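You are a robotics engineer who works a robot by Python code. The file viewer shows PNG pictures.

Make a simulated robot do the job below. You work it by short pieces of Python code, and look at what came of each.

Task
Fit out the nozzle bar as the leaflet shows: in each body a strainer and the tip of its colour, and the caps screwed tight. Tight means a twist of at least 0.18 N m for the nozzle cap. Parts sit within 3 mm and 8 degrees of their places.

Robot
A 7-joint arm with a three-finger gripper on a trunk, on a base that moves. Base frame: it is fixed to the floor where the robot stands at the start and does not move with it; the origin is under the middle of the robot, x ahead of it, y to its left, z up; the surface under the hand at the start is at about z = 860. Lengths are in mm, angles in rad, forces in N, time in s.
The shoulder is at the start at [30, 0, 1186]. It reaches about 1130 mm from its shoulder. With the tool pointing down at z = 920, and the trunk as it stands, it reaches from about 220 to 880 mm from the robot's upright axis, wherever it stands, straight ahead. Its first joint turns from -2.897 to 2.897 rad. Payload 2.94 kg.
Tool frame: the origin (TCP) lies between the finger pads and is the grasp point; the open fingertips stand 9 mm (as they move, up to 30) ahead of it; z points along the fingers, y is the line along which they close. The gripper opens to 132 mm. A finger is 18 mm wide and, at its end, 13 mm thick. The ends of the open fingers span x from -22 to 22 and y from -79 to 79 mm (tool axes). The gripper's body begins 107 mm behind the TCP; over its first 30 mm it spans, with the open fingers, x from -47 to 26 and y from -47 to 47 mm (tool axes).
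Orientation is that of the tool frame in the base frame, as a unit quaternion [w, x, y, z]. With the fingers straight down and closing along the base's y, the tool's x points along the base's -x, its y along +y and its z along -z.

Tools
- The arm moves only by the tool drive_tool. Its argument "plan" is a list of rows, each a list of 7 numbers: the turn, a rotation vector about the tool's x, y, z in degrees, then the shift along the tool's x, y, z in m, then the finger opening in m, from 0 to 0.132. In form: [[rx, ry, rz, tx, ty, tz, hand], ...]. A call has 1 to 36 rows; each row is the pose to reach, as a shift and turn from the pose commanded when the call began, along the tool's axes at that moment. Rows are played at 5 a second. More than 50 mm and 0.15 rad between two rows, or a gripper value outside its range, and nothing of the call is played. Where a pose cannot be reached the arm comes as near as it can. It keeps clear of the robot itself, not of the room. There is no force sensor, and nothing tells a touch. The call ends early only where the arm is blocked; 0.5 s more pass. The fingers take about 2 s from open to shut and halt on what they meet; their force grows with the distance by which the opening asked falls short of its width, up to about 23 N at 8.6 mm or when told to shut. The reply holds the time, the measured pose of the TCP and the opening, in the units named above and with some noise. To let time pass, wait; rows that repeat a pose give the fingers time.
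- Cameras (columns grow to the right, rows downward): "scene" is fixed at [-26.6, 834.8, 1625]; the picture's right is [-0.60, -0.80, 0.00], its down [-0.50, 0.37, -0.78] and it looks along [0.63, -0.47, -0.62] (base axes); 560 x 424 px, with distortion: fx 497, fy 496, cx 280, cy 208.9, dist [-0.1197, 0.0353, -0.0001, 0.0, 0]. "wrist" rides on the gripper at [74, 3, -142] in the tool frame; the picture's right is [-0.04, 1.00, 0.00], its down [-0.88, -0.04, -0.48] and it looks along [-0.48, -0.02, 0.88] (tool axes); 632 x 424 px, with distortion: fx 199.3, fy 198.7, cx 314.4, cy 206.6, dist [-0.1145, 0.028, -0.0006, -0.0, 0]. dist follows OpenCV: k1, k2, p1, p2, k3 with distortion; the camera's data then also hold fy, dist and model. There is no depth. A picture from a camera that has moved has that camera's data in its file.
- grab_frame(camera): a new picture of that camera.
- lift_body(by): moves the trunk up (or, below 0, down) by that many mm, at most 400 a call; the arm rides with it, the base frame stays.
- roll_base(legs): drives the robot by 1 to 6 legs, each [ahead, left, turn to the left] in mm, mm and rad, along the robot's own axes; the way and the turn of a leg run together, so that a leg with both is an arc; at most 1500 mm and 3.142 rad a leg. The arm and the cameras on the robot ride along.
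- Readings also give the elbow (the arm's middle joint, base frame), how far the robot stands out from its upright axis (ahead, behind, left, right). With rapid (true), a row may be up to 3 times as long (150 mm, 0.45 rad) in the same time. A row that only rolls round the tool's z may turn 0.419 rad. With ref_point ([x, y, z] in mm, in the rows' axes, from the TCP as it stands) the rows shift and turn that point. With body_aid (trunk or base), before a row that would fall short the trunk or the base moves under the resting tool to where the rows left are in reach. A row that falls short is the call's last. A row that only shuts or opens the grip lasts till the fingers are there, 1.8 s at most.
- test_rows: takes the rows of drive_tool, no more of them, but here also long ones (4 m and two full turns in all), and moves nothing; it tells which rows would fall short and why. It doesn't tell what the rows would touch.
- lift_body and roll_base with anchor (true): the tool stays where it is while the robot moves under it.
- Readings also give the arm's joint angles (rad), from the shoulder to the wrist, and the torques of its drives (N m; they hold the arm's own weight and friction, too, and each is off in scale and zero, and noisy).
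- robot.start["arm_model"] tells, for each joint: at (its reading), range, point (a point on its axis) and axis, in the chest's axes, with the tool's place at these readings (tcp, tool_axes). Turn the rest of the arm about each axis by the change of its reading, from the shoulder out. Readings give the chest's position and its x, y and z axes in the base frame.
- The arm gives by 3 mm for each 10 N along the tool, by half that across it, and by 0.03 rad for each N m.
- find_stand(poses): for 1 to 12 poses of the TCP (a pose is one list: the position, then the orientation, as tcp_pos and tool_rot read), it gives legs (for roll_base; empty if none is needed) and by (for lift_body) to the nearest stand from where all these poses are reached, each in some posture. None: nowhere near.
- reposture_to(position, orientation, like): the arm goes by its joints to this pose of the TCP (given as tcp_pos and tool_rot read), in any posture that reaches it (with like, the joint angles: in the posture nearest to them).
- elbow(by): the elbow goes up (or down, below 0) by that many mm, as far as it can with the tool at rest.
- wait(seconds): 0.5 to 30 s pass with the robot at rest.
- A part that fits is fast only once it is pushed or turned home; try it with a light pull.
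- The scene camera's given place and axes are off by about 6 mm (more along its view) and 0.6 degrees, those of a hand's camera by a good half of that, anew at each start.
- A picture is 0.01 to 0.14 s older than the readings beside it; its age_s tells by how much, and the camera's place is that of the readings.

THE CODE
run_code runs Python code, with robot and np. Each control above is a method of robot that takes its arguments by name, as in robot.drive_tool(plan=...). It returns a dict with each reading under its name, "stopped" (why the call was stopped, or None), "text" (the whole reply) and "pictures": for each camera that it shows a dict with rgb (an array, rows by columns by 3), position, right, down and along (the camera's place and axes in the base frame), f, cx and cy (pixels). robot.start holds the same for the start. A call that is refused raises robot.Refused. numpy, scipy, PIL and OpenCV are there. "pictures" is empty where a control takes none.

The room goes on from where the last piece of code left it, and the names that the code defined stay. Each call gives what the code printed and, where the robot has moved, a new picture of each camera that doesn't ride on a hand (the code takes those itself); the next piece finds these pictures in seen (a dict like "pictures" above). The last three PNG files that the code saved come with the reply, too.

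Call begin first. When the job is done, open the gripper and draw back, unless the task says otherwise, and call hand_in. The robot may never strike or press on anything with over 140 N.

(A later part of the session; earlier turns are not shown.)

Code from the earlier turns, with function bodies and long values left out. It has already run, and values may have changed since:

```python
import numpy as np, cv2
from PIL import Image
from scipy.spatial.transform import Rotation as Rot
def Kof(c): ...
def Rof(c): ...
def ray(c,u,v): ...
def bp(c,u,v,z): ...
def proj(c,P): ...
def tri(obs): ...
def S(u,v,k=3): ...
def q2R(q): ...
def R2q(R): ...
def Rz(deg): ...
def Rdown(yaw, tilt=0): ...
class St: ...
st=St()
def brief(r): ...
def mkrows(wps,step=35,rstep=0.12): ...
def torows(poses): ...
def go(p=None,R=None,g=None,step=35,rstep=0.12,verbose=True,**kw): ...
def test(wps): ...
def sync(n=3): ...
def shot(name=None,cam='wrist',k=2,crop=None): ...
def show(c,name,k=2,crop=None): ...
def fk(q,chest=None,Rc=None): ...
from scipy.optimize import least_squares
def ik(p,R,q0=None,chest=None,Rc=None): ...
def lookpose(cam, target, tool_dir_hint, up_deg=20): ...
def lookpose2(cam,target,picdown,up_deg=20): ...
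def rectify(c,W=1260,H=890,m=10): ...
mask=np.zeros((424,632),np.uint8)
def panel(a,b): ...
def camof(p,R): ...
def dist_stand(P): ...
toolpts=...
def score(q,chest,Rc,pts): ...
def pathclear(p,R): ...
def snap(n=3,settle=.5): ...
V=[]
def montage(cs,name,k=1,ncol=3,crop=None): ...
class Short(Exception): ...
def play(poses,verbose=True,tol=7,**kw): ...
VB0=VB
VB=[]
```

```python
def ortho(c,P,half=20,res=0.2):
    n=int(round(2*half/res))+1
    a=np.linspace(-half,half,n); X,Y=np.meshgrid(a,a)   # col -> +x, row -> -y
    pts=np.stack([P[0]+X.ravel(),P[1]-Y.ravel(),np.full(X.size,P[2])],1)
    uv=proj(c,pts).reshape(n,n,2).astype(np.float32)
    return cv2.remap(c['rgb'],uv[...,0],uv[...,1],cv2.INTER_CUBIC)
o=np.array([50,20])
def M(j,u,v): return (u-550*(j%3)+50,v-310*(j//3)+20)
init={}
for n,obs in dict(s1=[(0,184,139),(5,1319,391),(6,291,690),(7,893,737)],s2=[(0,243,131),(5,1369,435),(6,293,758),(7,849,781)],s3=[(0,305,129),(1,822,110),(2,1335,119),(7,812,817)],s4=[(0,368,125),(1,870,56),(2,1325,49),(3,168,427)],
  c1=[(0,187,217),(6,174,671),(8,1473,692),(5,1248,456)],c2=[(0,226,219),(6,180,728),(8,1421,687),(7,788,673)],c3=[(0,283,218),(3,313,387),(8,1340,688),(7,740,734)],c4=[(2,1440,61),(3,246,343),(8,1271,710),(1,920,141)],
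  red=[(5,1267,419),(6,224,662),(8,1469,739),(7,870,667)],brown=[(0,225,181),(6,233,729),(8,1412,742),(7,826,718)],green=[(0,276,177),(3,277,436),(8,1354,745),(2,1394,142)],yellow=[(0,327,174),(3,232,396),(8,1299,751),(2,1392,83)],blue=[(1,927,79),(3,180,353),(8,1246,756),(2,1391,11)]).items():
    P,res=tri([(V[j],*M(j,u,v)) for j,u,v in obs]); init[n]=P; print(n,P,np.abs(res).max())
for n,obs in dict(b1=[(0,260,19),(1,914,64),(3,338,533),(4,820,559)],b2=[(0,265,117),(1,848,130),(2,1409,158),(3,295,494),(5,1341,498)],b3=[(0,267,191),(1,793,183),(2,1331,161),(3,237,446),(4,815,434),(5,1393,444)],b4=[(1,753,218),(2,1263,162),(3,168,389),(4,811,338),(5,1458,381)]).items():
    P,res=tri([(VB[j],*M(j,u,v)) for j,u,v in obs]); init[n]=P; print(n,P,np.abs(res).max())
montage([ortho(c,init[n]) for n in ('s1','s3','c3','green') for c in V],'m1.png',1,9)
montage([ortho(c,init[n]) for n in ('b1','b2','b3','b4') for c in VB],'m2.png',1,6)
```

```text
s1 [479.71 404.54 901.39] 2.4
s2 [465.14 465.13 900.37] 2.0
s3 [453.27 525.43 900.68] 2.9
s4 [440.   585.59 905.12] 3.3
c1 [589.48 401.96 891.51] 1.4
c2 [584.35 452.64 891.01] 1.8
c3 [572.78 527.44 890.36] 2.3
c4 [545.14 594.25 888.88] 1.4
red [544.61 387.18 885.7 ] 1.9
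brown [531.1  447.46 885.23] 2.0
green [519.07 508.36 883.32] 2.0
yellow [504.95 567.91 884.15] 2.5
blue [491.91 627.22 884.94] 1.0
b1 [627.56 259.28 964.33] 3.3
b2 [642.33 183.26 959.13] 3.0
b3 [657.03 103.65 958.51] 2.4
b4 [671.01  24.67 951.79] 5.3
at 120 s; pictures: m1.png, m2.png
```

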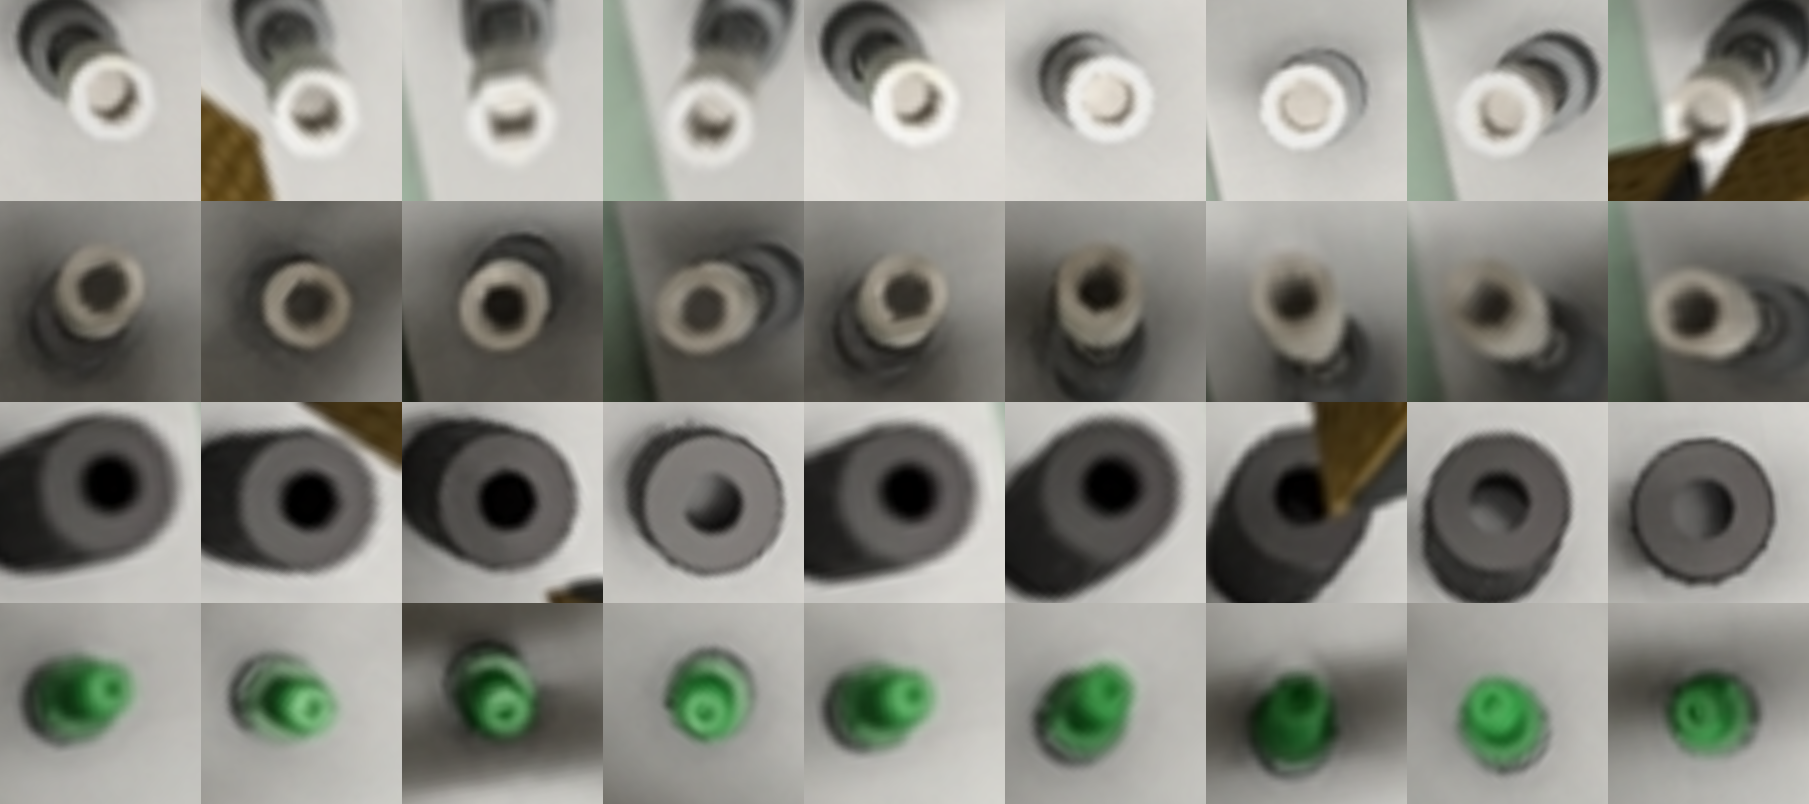

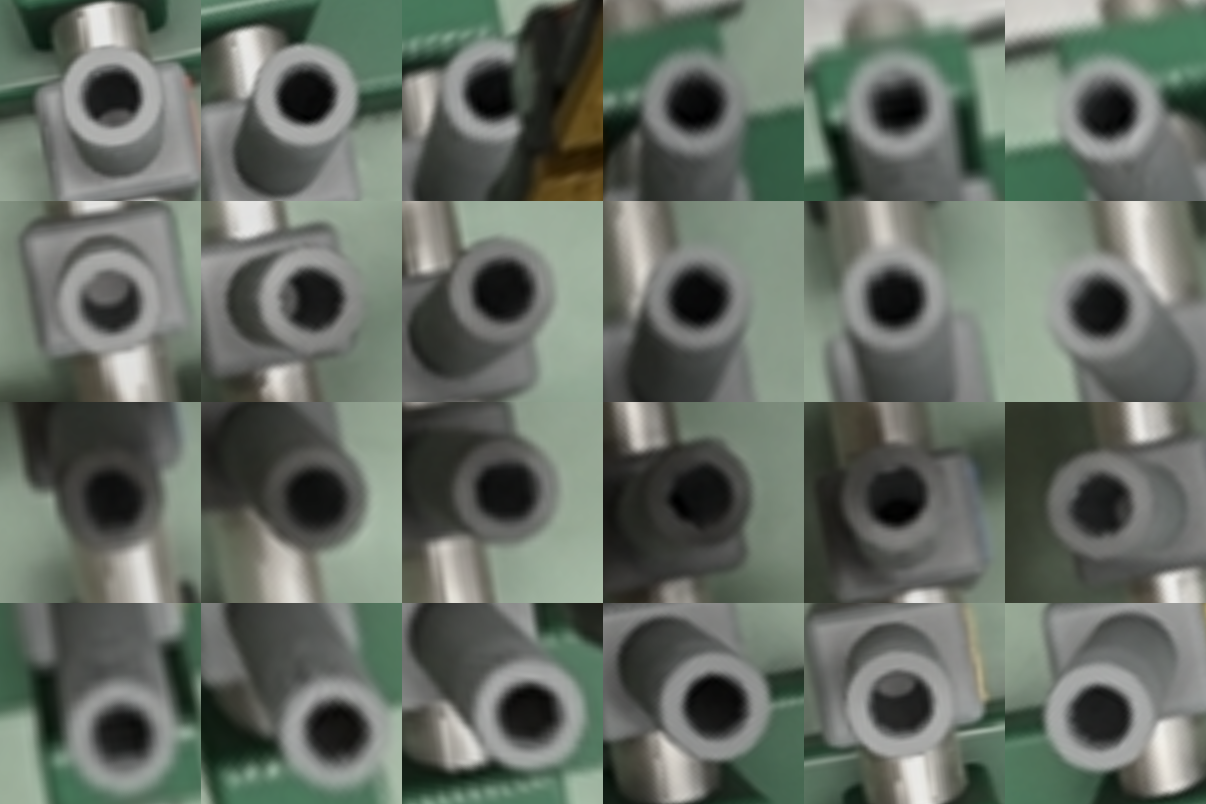

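```python
from scipy import ndimage as ndi
from scipy.optimize import minimize
TH=np.linspace(0,2*np.pi,72,endpoint=False)
def ringfit(c,P,rings,search=5,res=0.2,half=24):
    # rings: list of (radius, sign(+1 brighter outside,-1,0 any), weight)
    im=ortho(c,P,half,res).astype(float)
    g=np.log(im.mean(2)+25); g=ndi.gaussian_filter(g,1.5)
    gy,gx=np.gradient(g,res); n0=(g.shape[0]-1)/2
    def sc(dx,dy):
        dx=np.atleast_1d(dx)[:,None];dy=np.atleast_1d(dy)[:,None];s=0
        for r,sg,w in rings:
            X=n0+(dx+r*np.cos(TH))/res; Y=n0-(dy+r*np.sin(TH))/res
            v=ndi.map_coordinates(gx,[Y,X],order=1)*np.cos(TH)-ndi.map_coordinates(gy,[Y,X],order=1)*np.sin(TH)
            v=np.abs(v) if sg==0 else np.maximum(v*sg,0)
            s=s+w*np.sqrt(v+1e-3).mean(1)
        return s
    a=np.arange(-search,search+.01,.25);X,Y=np.meshgrid(a,a);s=sc(X.ravel(),Y.ravel());i=s.argmax()
    a=np.arange(-.3,.31,.05);X2,Y2=np.meshgrid(a+X.ravel()[i],a+Y.ravel()[i]);s=sc(X2.ravel(),Y2.ravel());i=s.argmax()
    return np.array([P[0]+X2.ravel()[i],P[1]+Y2.ravel()[i],P[2]]),s[i]
RING={'s':[(4.8,1,1),(8.3,0,.7)],'c':[(6,1,.7),(14,0,1)],'b':[(6,1,1),(10,0,.7)]}
maskd=cv2.dilate(mask,np.ones((13,13),np.uint8))
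def visible(c,P,m=14):
    X=Rof(c)@(P-c['position'])
    if X[2]<=0 or np.hypot(*X[:2])/X[2]>1.25: return False
    u,v=proj(c,P)[0]
    return m<u<632-m and m<v<424-m and not maskd[int(v),int(u)]
ALL=V+VB+VB0
names=['s1','s2','s3','s4','c1','c2','c3','c4','b1','b2','b3','b4']
def corr(c,he,dp=None):
    M_=Rof(c).T; c2=dict(c); c2['position']=c['position']+M_@he[:3]; M2=M_@Rot.from_rotvec(he[3:6]/1000).as_matrix()
    if dp is not None:
        c2['position']=c2['position']+dp[:3]; M2=Rot.from_rotvec(dp[3:]/1000).as_matrix()@M2
    c2['right'],c2['down'],c2['along']=M2.T
    return c2
def collect(cams,pts,search):
    obs=[]
    for j,c in enumerate(cams):
        for n in names:
            if visible(c,pts[n]) and np.linalg.norm(c['position']-pts[n])<400:
                Q,s=ringfit(c,pts[n],RING[n[0]],search); obs.append((j,n,proj(c,Q)[0],s))
    return obs
def BA(cams,obs,pts,he,perview=False,sp=.5,sr=2.):
    byv={}
    for j,n,uv,s in obs: byv.setdefault(j,[]).append((names.index(n),uv))
    def f(x):
        P=x[6:6+3*len(names)].reshape(-1,3);r=[]
        D=x[6+3*len(names):].reshape(-1,6)
        for j,l in byv.items():
            c=corr(cams[j],x[:6],D[j] if perview else None)
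            r.append(((proj(c,P[[i for i,_ in l]])-np.array([u for _,u in l]))/0.25).ravel())
        r.append(x[:3]/4);r.append(x[3:6]/7)
        if perview: r.append((D/np.array([sp]*3+[sr]*3)).ravel())
        return np.concatenate(r)
    x0=np.r_[he,np.array([pts[n] for n in names]).ravel(),np.zeros(6*len(cams) if perview else 0)]
    s=least_squares(f,x0,loss='soft_l1',f_scale=2)
    x=s.x; rr=s.fun[:2*len(obs)]*.25
    print('he',x[:6],'median px',np.median(np.abs(rr)),'rms',np.sqrt(np.mean(rr**2)),len(obs))
    return x[:6],{n:x[6+3*i:9+3*i] for i,n in enumerate(names)},x[6+3*len(names):].reshape(-1,6),rr
pts={n:init[n].copy() for n in names}
for n in('b1','b2','b3','b4'): pts[n][2]=959
pts['b1'][1]=261;pts['b4'][:2]=[673,24]
he=np.zeros(6)
for it,srch in enumerate((5,3)):
    obs=collect([corr(c,he) for c in ALL],pts,srch)
    he,pts,_,rr=BA(ALL,obs,pts,he)
for n in names: print(n,pts[n])
he2,pts2,D,rr=BA(ALL,obs,pts,he,True)
for n in names: print(n,pts2[n])
print(D)
```

```text
he [-1.87  3.02 -2.84  6.59  2.38 -4.3 ] median px 0.3617885077392913 rms 0.5564873150063558 123
he [-1.75  3.32 -3.44  6.67  1.89 -4.45] median px 0.3625693702228574 rms 0.5896635916760031 122
s1 [481.29 404.21 909.06]
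s2 [467.15 464.2  909.2 ]
s3 [452.99 524.29 908.72]
s4 [438.58 584.42 909.26]
c1 [590.13 401.68 896.09]
c2 [585.88 453.23 895.42]
c3 [572.4  528.08 895.5 ]
c4 [543.6  594.17 896.07]
b1 [627.2  261.11 964.38]
b2 [642.25 182.9  964.37]
b3 [657.8  104.43 964.5 ]
b4 [672.69  26.   964.72]
he [-2.89  0.98  0.71  6.17  6.14 -2.79] median px 0.08383784175372 rms 0.20860906674967472 122
s1 [481.2  404.16 904.39]
s2 [467.13 464.16 904.36]
s3 [453.05 524.33 904.07]
s4 [438.82 584.15 905.08]
c1 [590.48 401.97 891.47]
c2 [585.76 453.4  891.38]
c3 [572.27 528.08 891.45]
c4 [543.82 594.49 890.93]
b1 [626.97 261.13 959.83]
b2 [642.08 182.84 959.54]
b3 [657.55 104.24 959.59]
b4 [672.52  25.95 959.82]
[[ 0.03 -0.46 -0.17 -1.97  0.37 -1.  ]
 [-0.13  0.82  0.97  0.96 -0.47  1.28]
 [ 0.48 -0.19  0.07 -0.22 -1.21  0.8 ]
 [-0.38 -0.55 -0.87 -1.16  1.26  1.55]
 [-0.17  0.25  0.53  0.65 -0.65 -0.67]
 [-0.12 -0.06 -0.7  -0.37  1.11  0.84]
 [-0.37  0.2  -0.18  0.82  0.99 -1.22]
 [ 0.18 -0.02 -0.12  0.01  0.04 -1.16]
 [ 0.52  0.09  0.34  0.39 -1.48 -0.23]
 [-0.16 -0.02  0.69 -0.12  0.48  0.1 ]
 [-0.45  0.3  -0.26  0.27  1.43  0.41]
 [ 0.26 -0.16 -1.08 -0.34 -0.11 -1.03]
 [ 0.04  0.35 -0.39  0.47  0.09 -0.13]
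 [ 0.21 -0.45  0.35 -1.29 -0.64  0.77]
 [-0.23 -0.04 -0.04 -0.58  0.58 -0.48]
 [-0.34  0.74  0.78  2.12  1.45 -0.96]
 [-0.76 -0.03  0.14 -1.5   1.18  0.25]
 [ 0.6   0.36  0.07  1.48 -1.72  2.01]
 [-0.01 -0.57  0.47 -0.15 -0.31 -1.16]
 [-0.06 -0.57  0.46 -1.72  0.04 -0.12]
 [ 0.21  0.06 -0.54  1.4   0.14  0.46]
 [ 0.71  0.04 -0.67  0.51 -2.17  0.35]]
at 120 s; pictures: none, as the robot has not moved
```

```python
go([600,250,1060],Rdown(101),verbose=False)
go([490,480,1030],Rdown(11),verbose=False)
VT=[]
def Rt(yaw,ax,deg): return Rdown(yaw)@Rot.from_euler(ax,deg,degrees=True).as_matrix()
poses=[([490,490,1030],Rdown(11)),([470,485,945],Rt(11,'y',-30)),([445,480,920],Rt(11,'y',-35)),([470,485,975],Rt(11,'y',-15)),([500,490,975],Rt(11,'y',20)),([500,480,995],Rt(11,'x',22)),([500,490,995],Rt(11,'x',-25)),([520,440,990],Rt(101,'y',-28)),([500,490,990],Rt(101,'y',15))]
for P,R in poses:
    q,e=ik(np.array(P,float),R); _,_,J=fk(q); print(P,R[:,2],q,round(e,1),'cam',camof(np.array(P),R)['position'],'wrist',J[5],'stand',dist_stand(np.r_[J[5:],toolpts@R.T+P]).min().round(),'low',(toolpts@R.T+P)[:,2].min().round())
```

```text
[490, 490, 1030] [ 0.  0. -1.] [-0.71  0.39  0.57  1.4   0.    0.78  0.51] 0.0 cam [ 416.91  479.76 1174.07] wrist [ 489.99  489.94 1298.01] stand 187.0 low 1010.0
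[470, 485, 945] [ 0.49  0.1  -0.87] [-0.86 -0.16  1.59  1.03 -0.92  0.4   1.48] 0.0 cam [ 335.9   462.9  1032.92] wrist [ 338.46  459.37 1177.1 ] stand 273.0 low 928.0
[445, 480, 920] [ 0.56  0.11 -0.82] [-0.92 -0.17  1.65  1.09 -1.34  0.4   1.95] 0.0 cam [303.88 456.53 995.74] wrist [ 294.11  450.61 1139.54] stand 314.0 low 904.0
[470, 485, 975] [ 0.25  0.05 -0.97] [-0.79  0.24  0.82  1.48 -0.38  0.4   0.93] 0.0 cam [ 362.78  468.12 1095.08] wrist [ 401.9   471.7  1233.87] stand 238.0 low 956.0
[500, 490, 975] [-0.34 -0.07 -0.94] [-0.63  0.72  0.45  1.14  0.16  1.15  0.35] 0.0 cam [ 479.65  490.01 1135.58] wrist [ 589.96  507.44 1226.86] stand 154.0 low 956.0
[500, 480, 995] [ 0.07 -0.37 -0.93] [-0.82  0.6   0.52  1.23 -0.36  1.05  0.84] 0.0 cam [ 416.67  522.46 1127.12] wrist [ 480.83  578.5  1243.52] stand 180.0 low 947.0
[500, 490, 995] [-0.08  0.41 -0.91] [-0.52  0.28  0.85  1.32  0.71  0.66 -0.24] 0.0 cam [ 438.6   419.63 1127.21] wrist [ 521.59  378.78 1237.88] stand 178.0 low 943.0
[520, 440, 990] [-0.09  0.46 -0.88] [-0.41  0.15  1.15  1.11  0.73  0.76 -1.9 ] 0.0 cam [ 541.5   308.99 1082.61] wrist [ 544.04  316.5  1226.64] stand 152.0 low 972.0
[500, 490, 990] [ 0.05 -0.25 -0.97] [-0.79  0.59  0.49  1.3  -0.27  0.93 -0.8 ] 0.0 cam [ 502.65  455.98 1148.23] wrist [ 486.8   558.08 1248.88] stand 156.0 low 971.0
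at 126 s; pictures: scene
```

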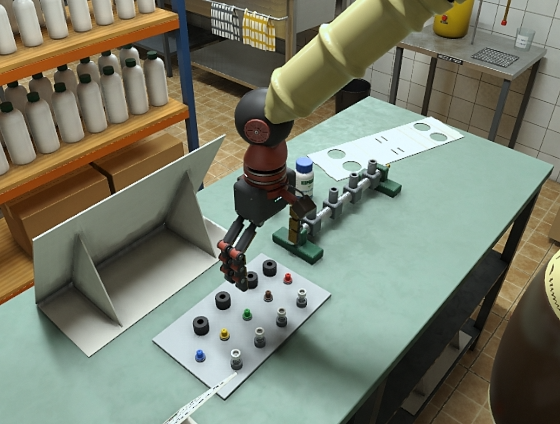

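```python
poses=[([490,490,1030],Rdown(11)),([470,485,975],Rt(11,'y',-15)),([470,485,950],Rt(11,'y',-28)),([395,475,925],Rt(11,'y',-33)),([480,490,1000],Rt(11,'y',0)),([500,490,975],Rt(11,'y',20)),([500,480,995],Rt(11,'x',22)),([500,490,1000],Rt(11,'x',-25)),([500,490,1020],Rdown(56)),([520,440,990],Rt(101,'y',-25)),([500,490,990],Rt(101,'y',15))]
for P,R in poses:
    go(P,R,step=25,rstep=.1); VT.append(snap())
montage(VT,'m1.png',1,3,(50,20,600,330))
show(VT[3],'w.png',4,(130,100,530,300))
```

```text
t 126.4 tcp [491.2, 489.6, 1030.9] err [ 1.2 -0.4  0.9] rerr [-0.24  0.09 -0.09] gap 131.3 stop None q [-0.707, 0.382, 0.565, 1.408, -0.002, 0.782, 0.518]
t 128.0 tcp [471.1, 484.9, 974.5] err [ 1.1 -0.1 -0.5] rerr [-0.15 -0.02 -0.14] gap 131.3 stop None q [-0.787, 0.269, 0.749, 1.539, -0.4, 0.391, 0.953]
t 129.8 tcp [470.5, 485.4, 950.6] err [0.5 0.4 0.6] rerr [ 0.05  0.1  -0.34] gap 131.3 stop None q [-0.852, 0.054, 1.176, 1.36, -1.112, 0.328, 1.695]
t 131.6 tcp [395.8, 474.1, 925.9] err [ 0.8 -0.9  0.9] rerr [-0.16  0.08 -0.39] gap 131.3 stop None q [-0.998, -0.188, 1.522, 1.299, -1.367, 0.417, 2.073]
t 133.8 tcp [481.2, 490.0, 1001.5] err [1.2 0.  1.5] rerr [-0.25  0.21  0.02] gap 131.3 stop None q [-0.717, 0.487, 0.414, 1.546, -0.002, 0.689, 0.525]
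t 135.6 tcp [501.5, 490.0, 974.3] err [ 1.5  0.  -0.7] rerr [-0.13 -0.1   0.1 ] gap 131.3 stop None q [-0.634, 0.766, 0.307, 1.267, 0.161, 1.114, 0.347]
t 137.8 tcp [502.2, 480.2, 996.3] err [2.2 0.2 1.3] rerr [-0.01  0.03 -0.01] gap 131.3 stop None q [-0.817, 0.661, 0.354, 1.365, -0.367, 1.018, 0.862]
t 140.6 tcp [501.2, 490.9, 1000.4] err [1.2 0.9 0.4] rerr [-0.18  0.16 -0.14] gap 131.3 stop None q [-0.524, 0.415, 0.552, 1.55, 0.764, 0.613, -0.298]
t 143.3 tcp [500.7, 489.6, 1019.7] err [ 0.7 -0.4 -0.3] rerr [-0.35 -0.32  0.21] gap 131.3 stop None q [-0.698, 0.471, 0.438, 1.477, -0.007, 0.75, -0.276]
t 146.1 tcp [520.6, 441.3, 989.9] err [ 0.6  1.3 -0.1] rerr [ 0.06 -0.33 -0.1 ] gap 131.3 stop None q [-0.431, 0.353, 0.688, 1.478, 0.75, 0.646, -1.948]
t 148.5 tcp [501.1, 490.2, 990.7] err [1.1 0.2 0.7] rerr [-0.33 -0.23 -0.09] gap 131.3 stop None q [-0.789, 0.583, 0.461, 1.333, -0.279, 0.925, -0.784]
at 149 s; pictures: scene, m1.png, w.png
```

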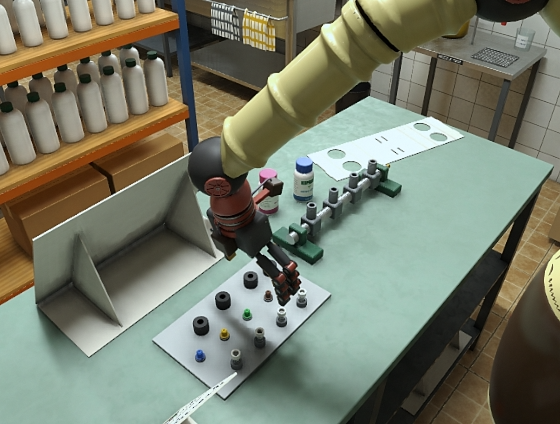

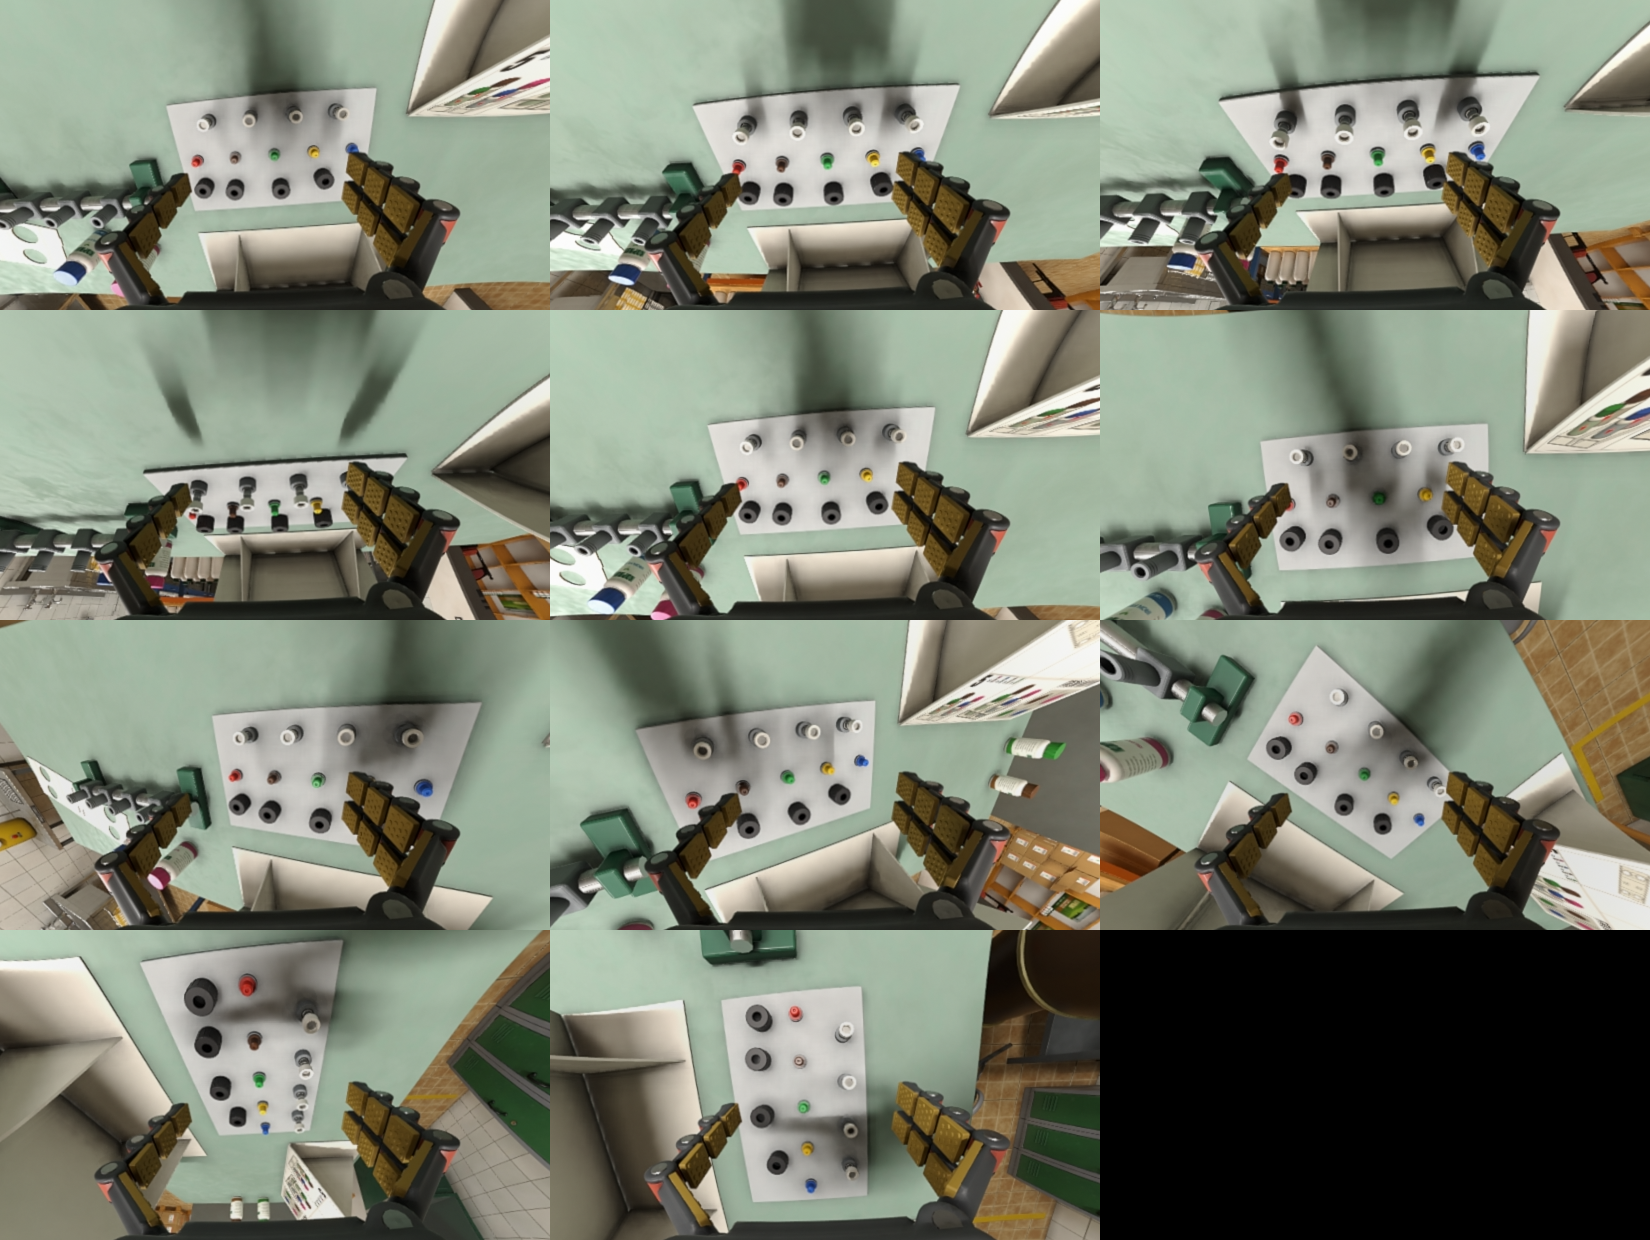

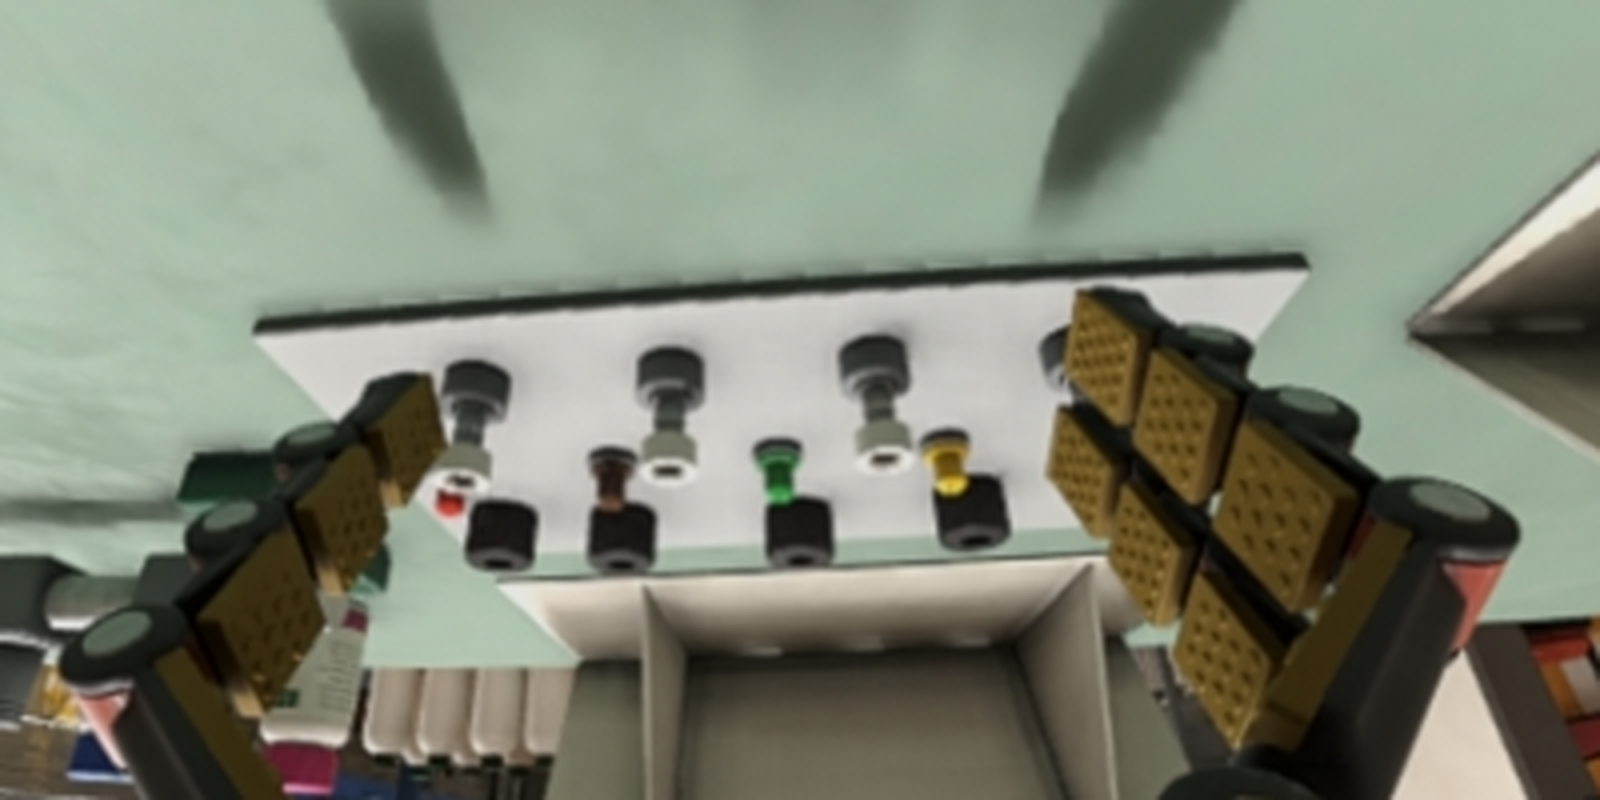

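```python
ALL=V+VB+VB0+VT[:3]+VT[4:]
CPs=np.array([c['toolR'].T@(c['position']-c['tcp']) for c in ALL]); print(CPs.mean(0),CPs.std(0))
CRs=Rot.from_matrix(np.array([c['toolR'].T@Rof(c).T for c in ALL])); CRm=CRs.mean(); print(CRm.as_matrix(),(CRs*CRm.inv()).as_rotvec().std(0)*1000)
CP=CPs.mean(0); CR=CRm.as_matrix()
def toolpose(c):
    M_=Rot.from_matrix(Rof(c).T).as_matrix(); R1=M_@CR.T; p1=c['position']-R1@CP
    return p1,R1
def fused(c):
    p1,R1=toolpose(c)
    p=(p1+c['tcp'])/2; R=Rot.from_matrix(np.array([R1,c['toolR']])).mean().as_matrix()
    c2=dict(c); c2['position']=p+R@CP; c2['right'],c2['down'],c2['along']=(R@CR).T; c2['p']=p;c2['R']=R
    return c2
ALLF=[fused(c) for c in ALL]
he,pts=he2,pts2
obs=collect([corr(c,he) for c in ALLF],pts,3)
for cams in (ALL,ALLF):
    he2,pts2,D,rr=BA(cams,obs,pts,he,True,.4,1.5)
    print(D.std(0))
for n in names: print(n,pts2[n])
```

```text
[  73.83    3.24 -142.36] [1.01 1.01 0.95]
[[-0.04 -0.88 -0.48]
 [ 1.   -0.04 -0.02]
 [ 0.   -0.48  0.88]] [1.51 1.58 1.44]
he [-2.87  1.07  0.46  6.48  6.31 -2.75] median px 0.0818462146663137 rms 0.1881907218889084 197
[0.34 0.34 0.44 1.09 1.02 0.72]
he [-2.82  0.83  0.33  6.27  6.15 -2.65] median px 0.07747522261222173 rms 0.18474727936404434 197
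[0.28 0.23 0.26 0.81 0.8  0.58]
s1 [480.67 403.85 904.38]
s2 [466.57 464.04 904.21]
s3 [452.4  524.37 904.14]
s4 [438.19 584.44 904.76]
c1 [590.09 401.75 891.62]
c2 [585.39 453.16 891.42]
c3 [572.08 528.14 891.26]
c4 [543.49 594.7  890.7 ]
b1 [626.61 260.82 959.99]
b2 [641.71 182.46 959.73]
b3 [657.15 103.86 959.82]
b4 [672.14  25.58 960.06]
at 149 s; pictures: none, as the robot has not moved
```

```python
from PIL import ImageDraw
he=he2; pts={k:v.copy() for k,v in pts2.items()}
def cal(c): return corr(fused(c),he)
def pnp(c,use=None,search=2.5):
    c=cal(c); ob=[]
    for n in (use or names):
        if visible(c,pts[n]) and np.linalg.norm(c['position']-pts[n])<400:
            Q,s=ringfit(c,pts[n],RING[n[0]],search); ob.append((pts[n],proj(c,Q)[0]))
    if not ob: return c
    P=np.array([o[0] for o in ob]);U=np.array([o[1] for o in ob])
    s=least_squares(lambda d:np.r_[((proj(corr(c,np.zeros(6),d),P)-U)/.2).ravel(),d[:3]/.4,d[3:]/1.2],np.zeros(6),loss='soft_l1')
    return corr(c,np.zeros(6),s.x)
def side(c,P,z0,z1,half=20,res=.125,grid=True):
    d=np.array(P[:2])-c['position'][:2]; d/=np.linalg.norm(d); e=np.array([d[1],-d[0]])
    a=np.arange(-half,half,res); z=np.arange(z1,z0,-res); A,Z=np.meshgrid(a,z)
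    Q=np.stack([P[0]+e[0]*A.ravel(),P[1]+e[1]*A.ravel(),Z.ravel()],1)
    uv=proj(c,Q).reshape(*A.shape,2).astype(np.float32)
    im=Image.fromarray(cv2.remap(c['rgb'],uv[...,0],uv[...,1],cv2.INTER_CUBIC))
    if grid:
        dr=ImageDraw.Draw(im)
        for zz in range(int(np.ceil(z0/5))*5,int(z1),5):
            y=(z1-zz)/res; dr.line([(0,y),(14,y)],fill=(255,0,0)); dr.line([(im.width-14,y),(im.width,y)],fill=(255,0,0)); dr.text((16,y-5),str(zz),fill=(255,0,0))
        for aa in range(-15,16,5):
            x=(aa+half)/res; dr.line([(x,0),(x,14 if aa else 30)],fill=(255,0,0));dr.line([(x,im.height-14),(x,im.height)],fill=(255,0,0))
        el=np.degrees(np.arctan2(c['position'][2]-P[2],np.linalg.norm(np.array(P[:2])-c['position'][:2]))); dr.text((60,20),'el %.0f'%el,fill=(255,0,0))
    return np.array(im)
ALLC=[corr(c,he,d) for c,d in zip(ALLF,D)]
# tips: ring fit on their top face
tips={n:init[n]+[0,0,2] for n in('red','brown','green','yellow','blue')}
for it in range(2):
  for n in tips:
    ob=[]
    for c in ALLC:
        if visible(c,tips[n]) and np.linalg.norm(c['position']-tips[n])<270:
            Q,s=ringfit(c,tips[n],[(4.8,0,1),(1.8,1,.5)],2.5 if it==0 else 1.5); ob.append((c,proj(c,Q)[0]))
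    s=least_squares(lambda P:np.concatenate([proj(c,P)[0]-u for c,u in ob])/.2,tips[n],loss='soft_l1'); tips[n]=s.x
    if it: print(n,s.x,len(ob),np.median(np.abs(s.fun))*.2)
c3=cal(VT[3])
montage([side(c3,pts['s2'],850,915),side(c3,pts['s3'],850,915),side(c3,tips['green'],850,915),side(c3,tips['yellow'],850,915),side(c3,pts['c3'],850,915)],'m1.png',1,5)
montage([ortho(c,tips[n],12,.12) for n in ('red','green','yellow','blue') for c in ALLC[:9]],'m2.png',1,9)
```

```text
red [545.98 387.47 888.32] 6 0.21686467619667837
brown [532.01 447.55 888.01] 15 0.12940709853647547
green [517.81 507.84 888.33] 15 0.16032838914260594
yellow [503.8  567.75 887.98] 12 0.11573924850941353
blue [489.3  628.58 887.32] 4 0.23042651675719128
at 149 s; pictures: m1.png, m2.png
```

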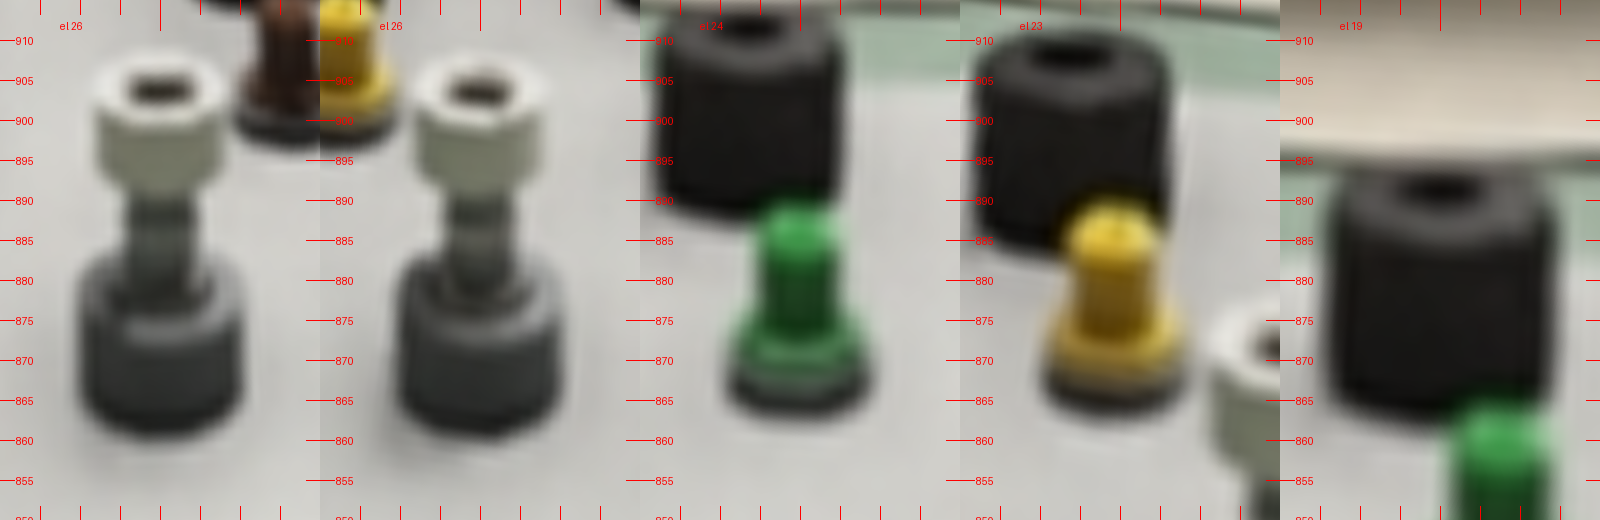

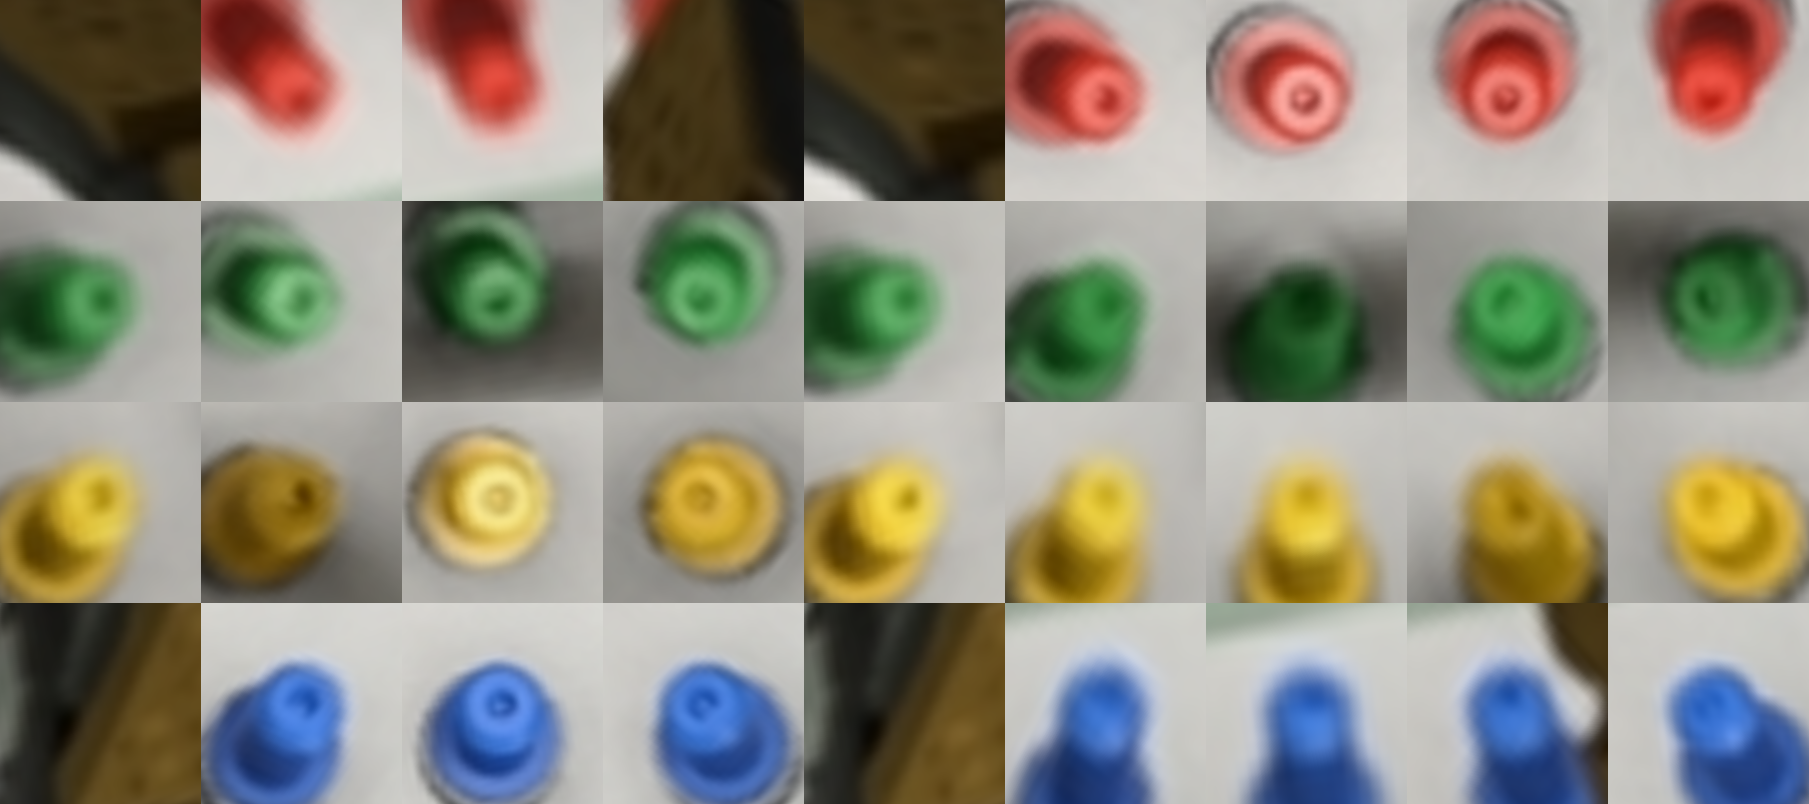

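```python
tips['blue']=np.array([489.6,628.0,888.]); 
R0=Rdown(11)
go([520,500,1000],R0,verbose=False)
go([572.1,528.1,945],R0,g=0.016,verbose=False); go(verbose=False); robot.wait(seconds=1.5)
c=snap(); show(c,'w.png',4,(220,120,420,300)); print(c['gap'],fused(c)['p'])
for z in (930,926,924,923,922,921,920,919,918):
    r=go([572.1,528.1,z],verbose=False); c=snap(1); f=fused(c)
    print(z,f['p']-st.p,st.last['joint torques'],st.last['finger_gap'])
    if f['p'][2]-z>2.2: break
show(c,'w2.png',4,(220,120,420,300))
go([572.1,528.1,945])
```

```text
16.0 [573.9  526.44 945.57]
930 [ 1.74 -0.96  0.56] [0.95, -49.58, -28.39, -6.56, -0.29, 0.11, -0.04] 16.0
926 [ 1.71 -1.65 -0.33] [0.72, -49.03, -28.02, -6.75, -0.24, 0.11, 0.03] 16.0
924 [ 1.92 -0.41  1.07] [1.0, -48.44, -28.5, -7.82, -0.28, 0.19, 0.01] 16.0
923 [ 1.87 -0.79  0.65] [1.05, -49.34, -27.91, -6.65, -0.26, 0.05, -0.07] 16.0
922 [ 0.78 -0.46 -0.08] [1.12, -49.28, -28.39, -7.58, -0.23, 0.08, -0.06] 16.0
921 [ 1.08 -1.11  0.17] [0.78, -48.59, -27.79, -6.78, -0.26, 0.34, 0.09] 16.0
920 [ 2.26 -0.8   0.01] [1.46, -49.14, -28.77, -6.91, -0.18, 0.18, 0.0] 16.0
919 [ 1.27 -0.08  1.87] [1.19, -46.3, -26.49, -6.2, -0.15, 0.47, 0.02] 16.0
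918 [ 1.24 -0.13  2.81] [1.11, -44.17, -25.86, -6.06, -0.33, 0.21, -0.08] 16.0
t 166.5 tcp [575.2, 528.2, 944.6] err [ 3.1  0.1 -0.4] rerr [ 0.   -0.   -0.09] gap 16.0 stop None q [-0.67, 0.726, 0.456, 1.157, -0.002, 0.798, 0.482]
at 166 s; pictures: scene, w.png, w2.png
```

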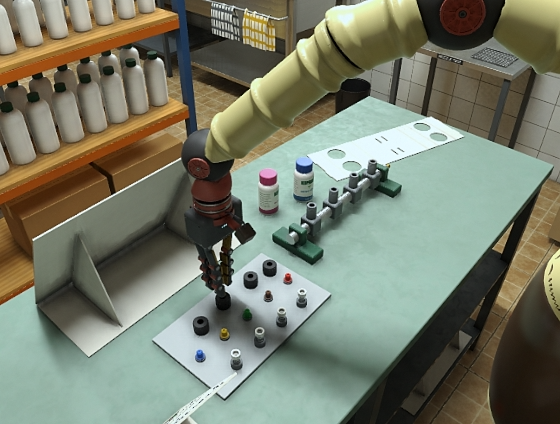

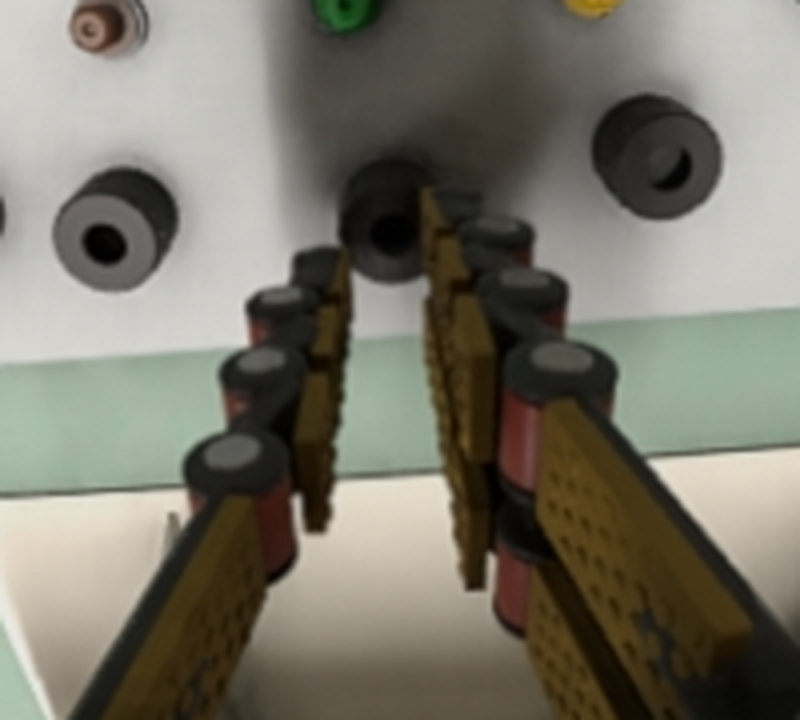

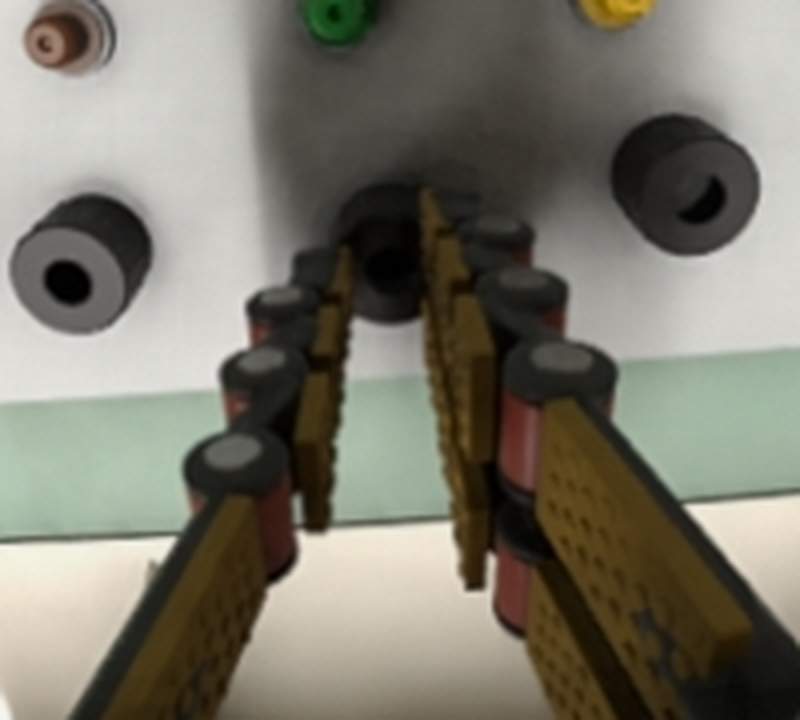

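```python
EXT=29.5
def posefromcam(c):
    M2=Rof(c).T; M_=M2@Rot.from_rotvec(he[3:6]/1000).as_matrix().T
    R=M_@CR.T; p=c['position']-M_@he[:3]-R@CP
    return p,R
maskn=np.zeros((424,632),np.uint8)
cv2.fillPoly(maskn,[(np.array([(180,848),(320,655),(440,640),(505,450),(550,350),(610,350),(660,325),(730,335),(790,420),(870,585),(950,620),(1170,848)])/2).astype(np.int32)],1)
maskd=cv2.dilate(maskn,np.ones((17,17),np.uint8))
RING['t']=[(4.8,0,1),(1.8,1,.5)]
LM=list(names)
def where(use=None):
    c=snap(2,.5); cc=pnp(c,use or LM); p,R=posefromcam(cc); cc['p']=p;cc['R']=R
    return cc
def align(G,R=None,off=(0,0,EXT),n=3,tol=.3,use=None,verbose=True,fixz=True):
    # bring tool point 'off' to world point G
    R=R0 if R is None else R; off=np.array(off,float); G=np.array(G,float)
    for i in range(n+1):
        c=where(use); e=G-(c['p']+c['R']@off); er=Rot.from_matrix(R@c['R'].T).as_rotvec()
        if verbose: print(' align err',e,'rot',np.degrees(er))
        if not fixz: e[2]=0
        if (np.abs(e[:2]).max()<tol and abs(e[2])<2*tol and np.degrees(np.linalg.norm(er))<.3) or i==n: break
        Rn=Rot.from_rotvec(er).as_matrix()@st.R if np.degrees(np.linalg.norm(er))>.2 else st.R
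        go(st.p+e+st.R@off-Rn@off,Rn,verbose=False)
    return c
def toolv(c,P): return c['R'].T@(np.array(P)-c['p'])
go([481,404,960],R0,g=0.030,verbose=False)
go([480,404,942],verbose=False)
c=align([*pts['s1'][:2],912])
show(c,'w.png',4,(220,120,420,300))
Q,s=ringfit(c,pts['s1'],RING['s'],3); print(Q,toolv(c,Q))
```

```text
align err [-0.56 -0.55 -0.6 ] rot [ 0.15 -0.08  0.11]
 align err [-0.36 -0.23  0.28] rot [ 0.15 -0.    0.16]
 align err [-0.27  0.41  0.07] rot [ 0.16 -0.08  0.13]
 align err [ 0.11  0.1  -0.36] rot [-0.14  0.15  0.14]
[481.47 403.7  904.38] [-0.86 -0.23 37.48]
at 172 s; pictures: scene, w.png
```

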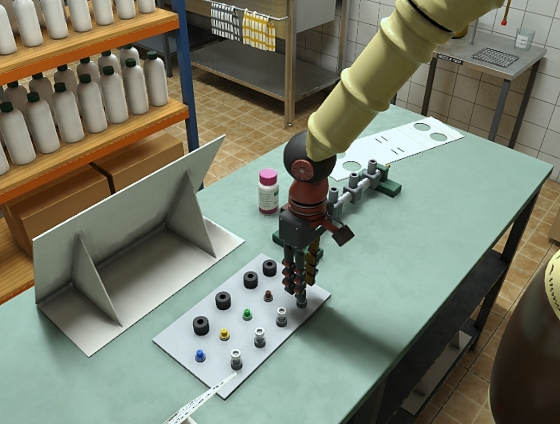

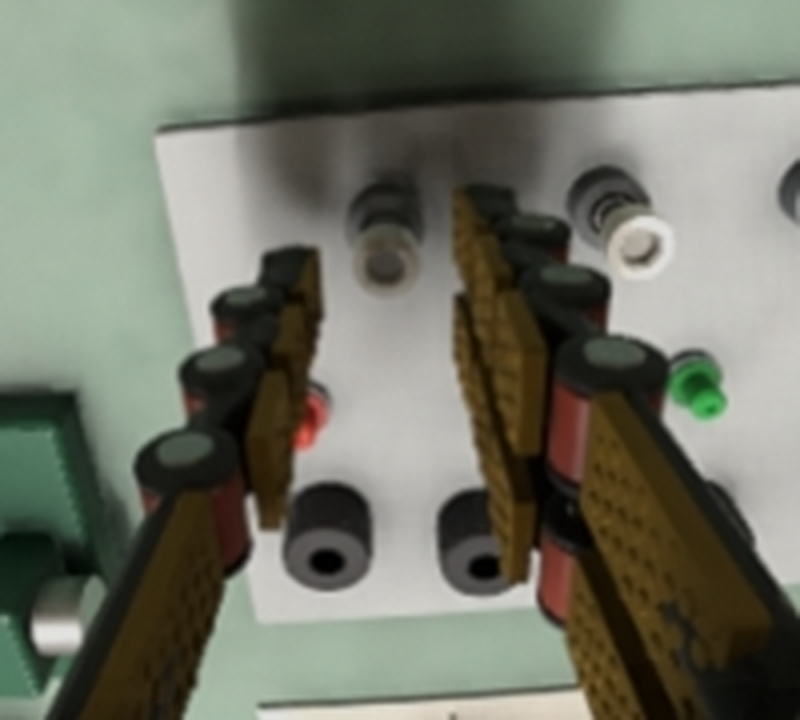

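```python
def overlay(c,name,circles=(),points=(),k=8,crop=(270,140,370,230),gain=1.0,save=True):
    im=Image.fromarray(np.clip(255*(c['rgb']/255.)**(1/gain),0,255).astype(np.uint8)).crop(crop); im=im.resize((im.width*k,im.height*k),Image.BICUBIC); d=ImageDraw.Draw(im)
    f=lambda uv:(uv-np.array(crop[:2])+.5)*k-.5
    for P,r,col in circles:
        uv=f(proj(c,np.array(P)+r*np.stack([np.cos(TH),np.sin(TH),0*TH],1)))
        for u,v in uv[::2]: d.ellipse([u-1,v-1,u+1,v+1],fill=col)
    for P,col in points:
        u,v=f(proj(c,P)[0]); d.line([u-5,v,u+5,v],fill=col);d.line([u,v-5,u,v+5],fill=col)
    if save: im.save(name)
    return np.array(im)
def tw(c,v): return c['p']+c['R']@np.array(v,float)
def fingerpts(c):
    h=c['gap']/2
    return [(tw(c,[x,y,EXT]),'cyan') for x,y in [(9,-h),(-9,-h),(22,h),(4,h),(-4,h),(-22,h)]]
i1=overlay(c,'',[(pts['s1'],8,'red'),(pts['s1'],4.8,'red')],fingerpts(c),gain=1.4,save=False)
go(st.p+[0,0,-16],step=10)
c=where(); print(c['p'])
go(g=0.010); robot.wait(seconds=.5)
c2=where(); print(c2['p'],c2['gap'],st.last['joint torques'])
i2=overlay(c2,'',[(pts['s1'],8,'red'),(pts['s1'],4.8,'red')],fingerpts(c2),gain=1.4,save=False)
montage([i1,i2],'m1.png',1,2)
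```

```text
t 172.9 tcp [478.9, 403.0, 925.0] err [ 0.14 -0.46 -0.76] rerr [-0.18 -0.13 -0.51] gap 29.8 stop None q [-0.6, 0.417, 0.656, 1.552, 0.002, 0.506, 0.41]
[479.72 403.26 925.61]
t 174.8 tcp [479.6, 402.9, 926.0] err [ 0.84 -0.56  0.24] rerr [-0.2   0.09 -0.51] gap 15.2 stop None q [-0.6, 0.419, 0.654, 1.55, 0.002, 0.513, 0.408]
[480.39 403.22 925.76] 15.2 [0.5, -38.45, -24.35, -5.24, -0.2, 0.13, 0.03]
at 176 s; pictures: scene, m1.png
```

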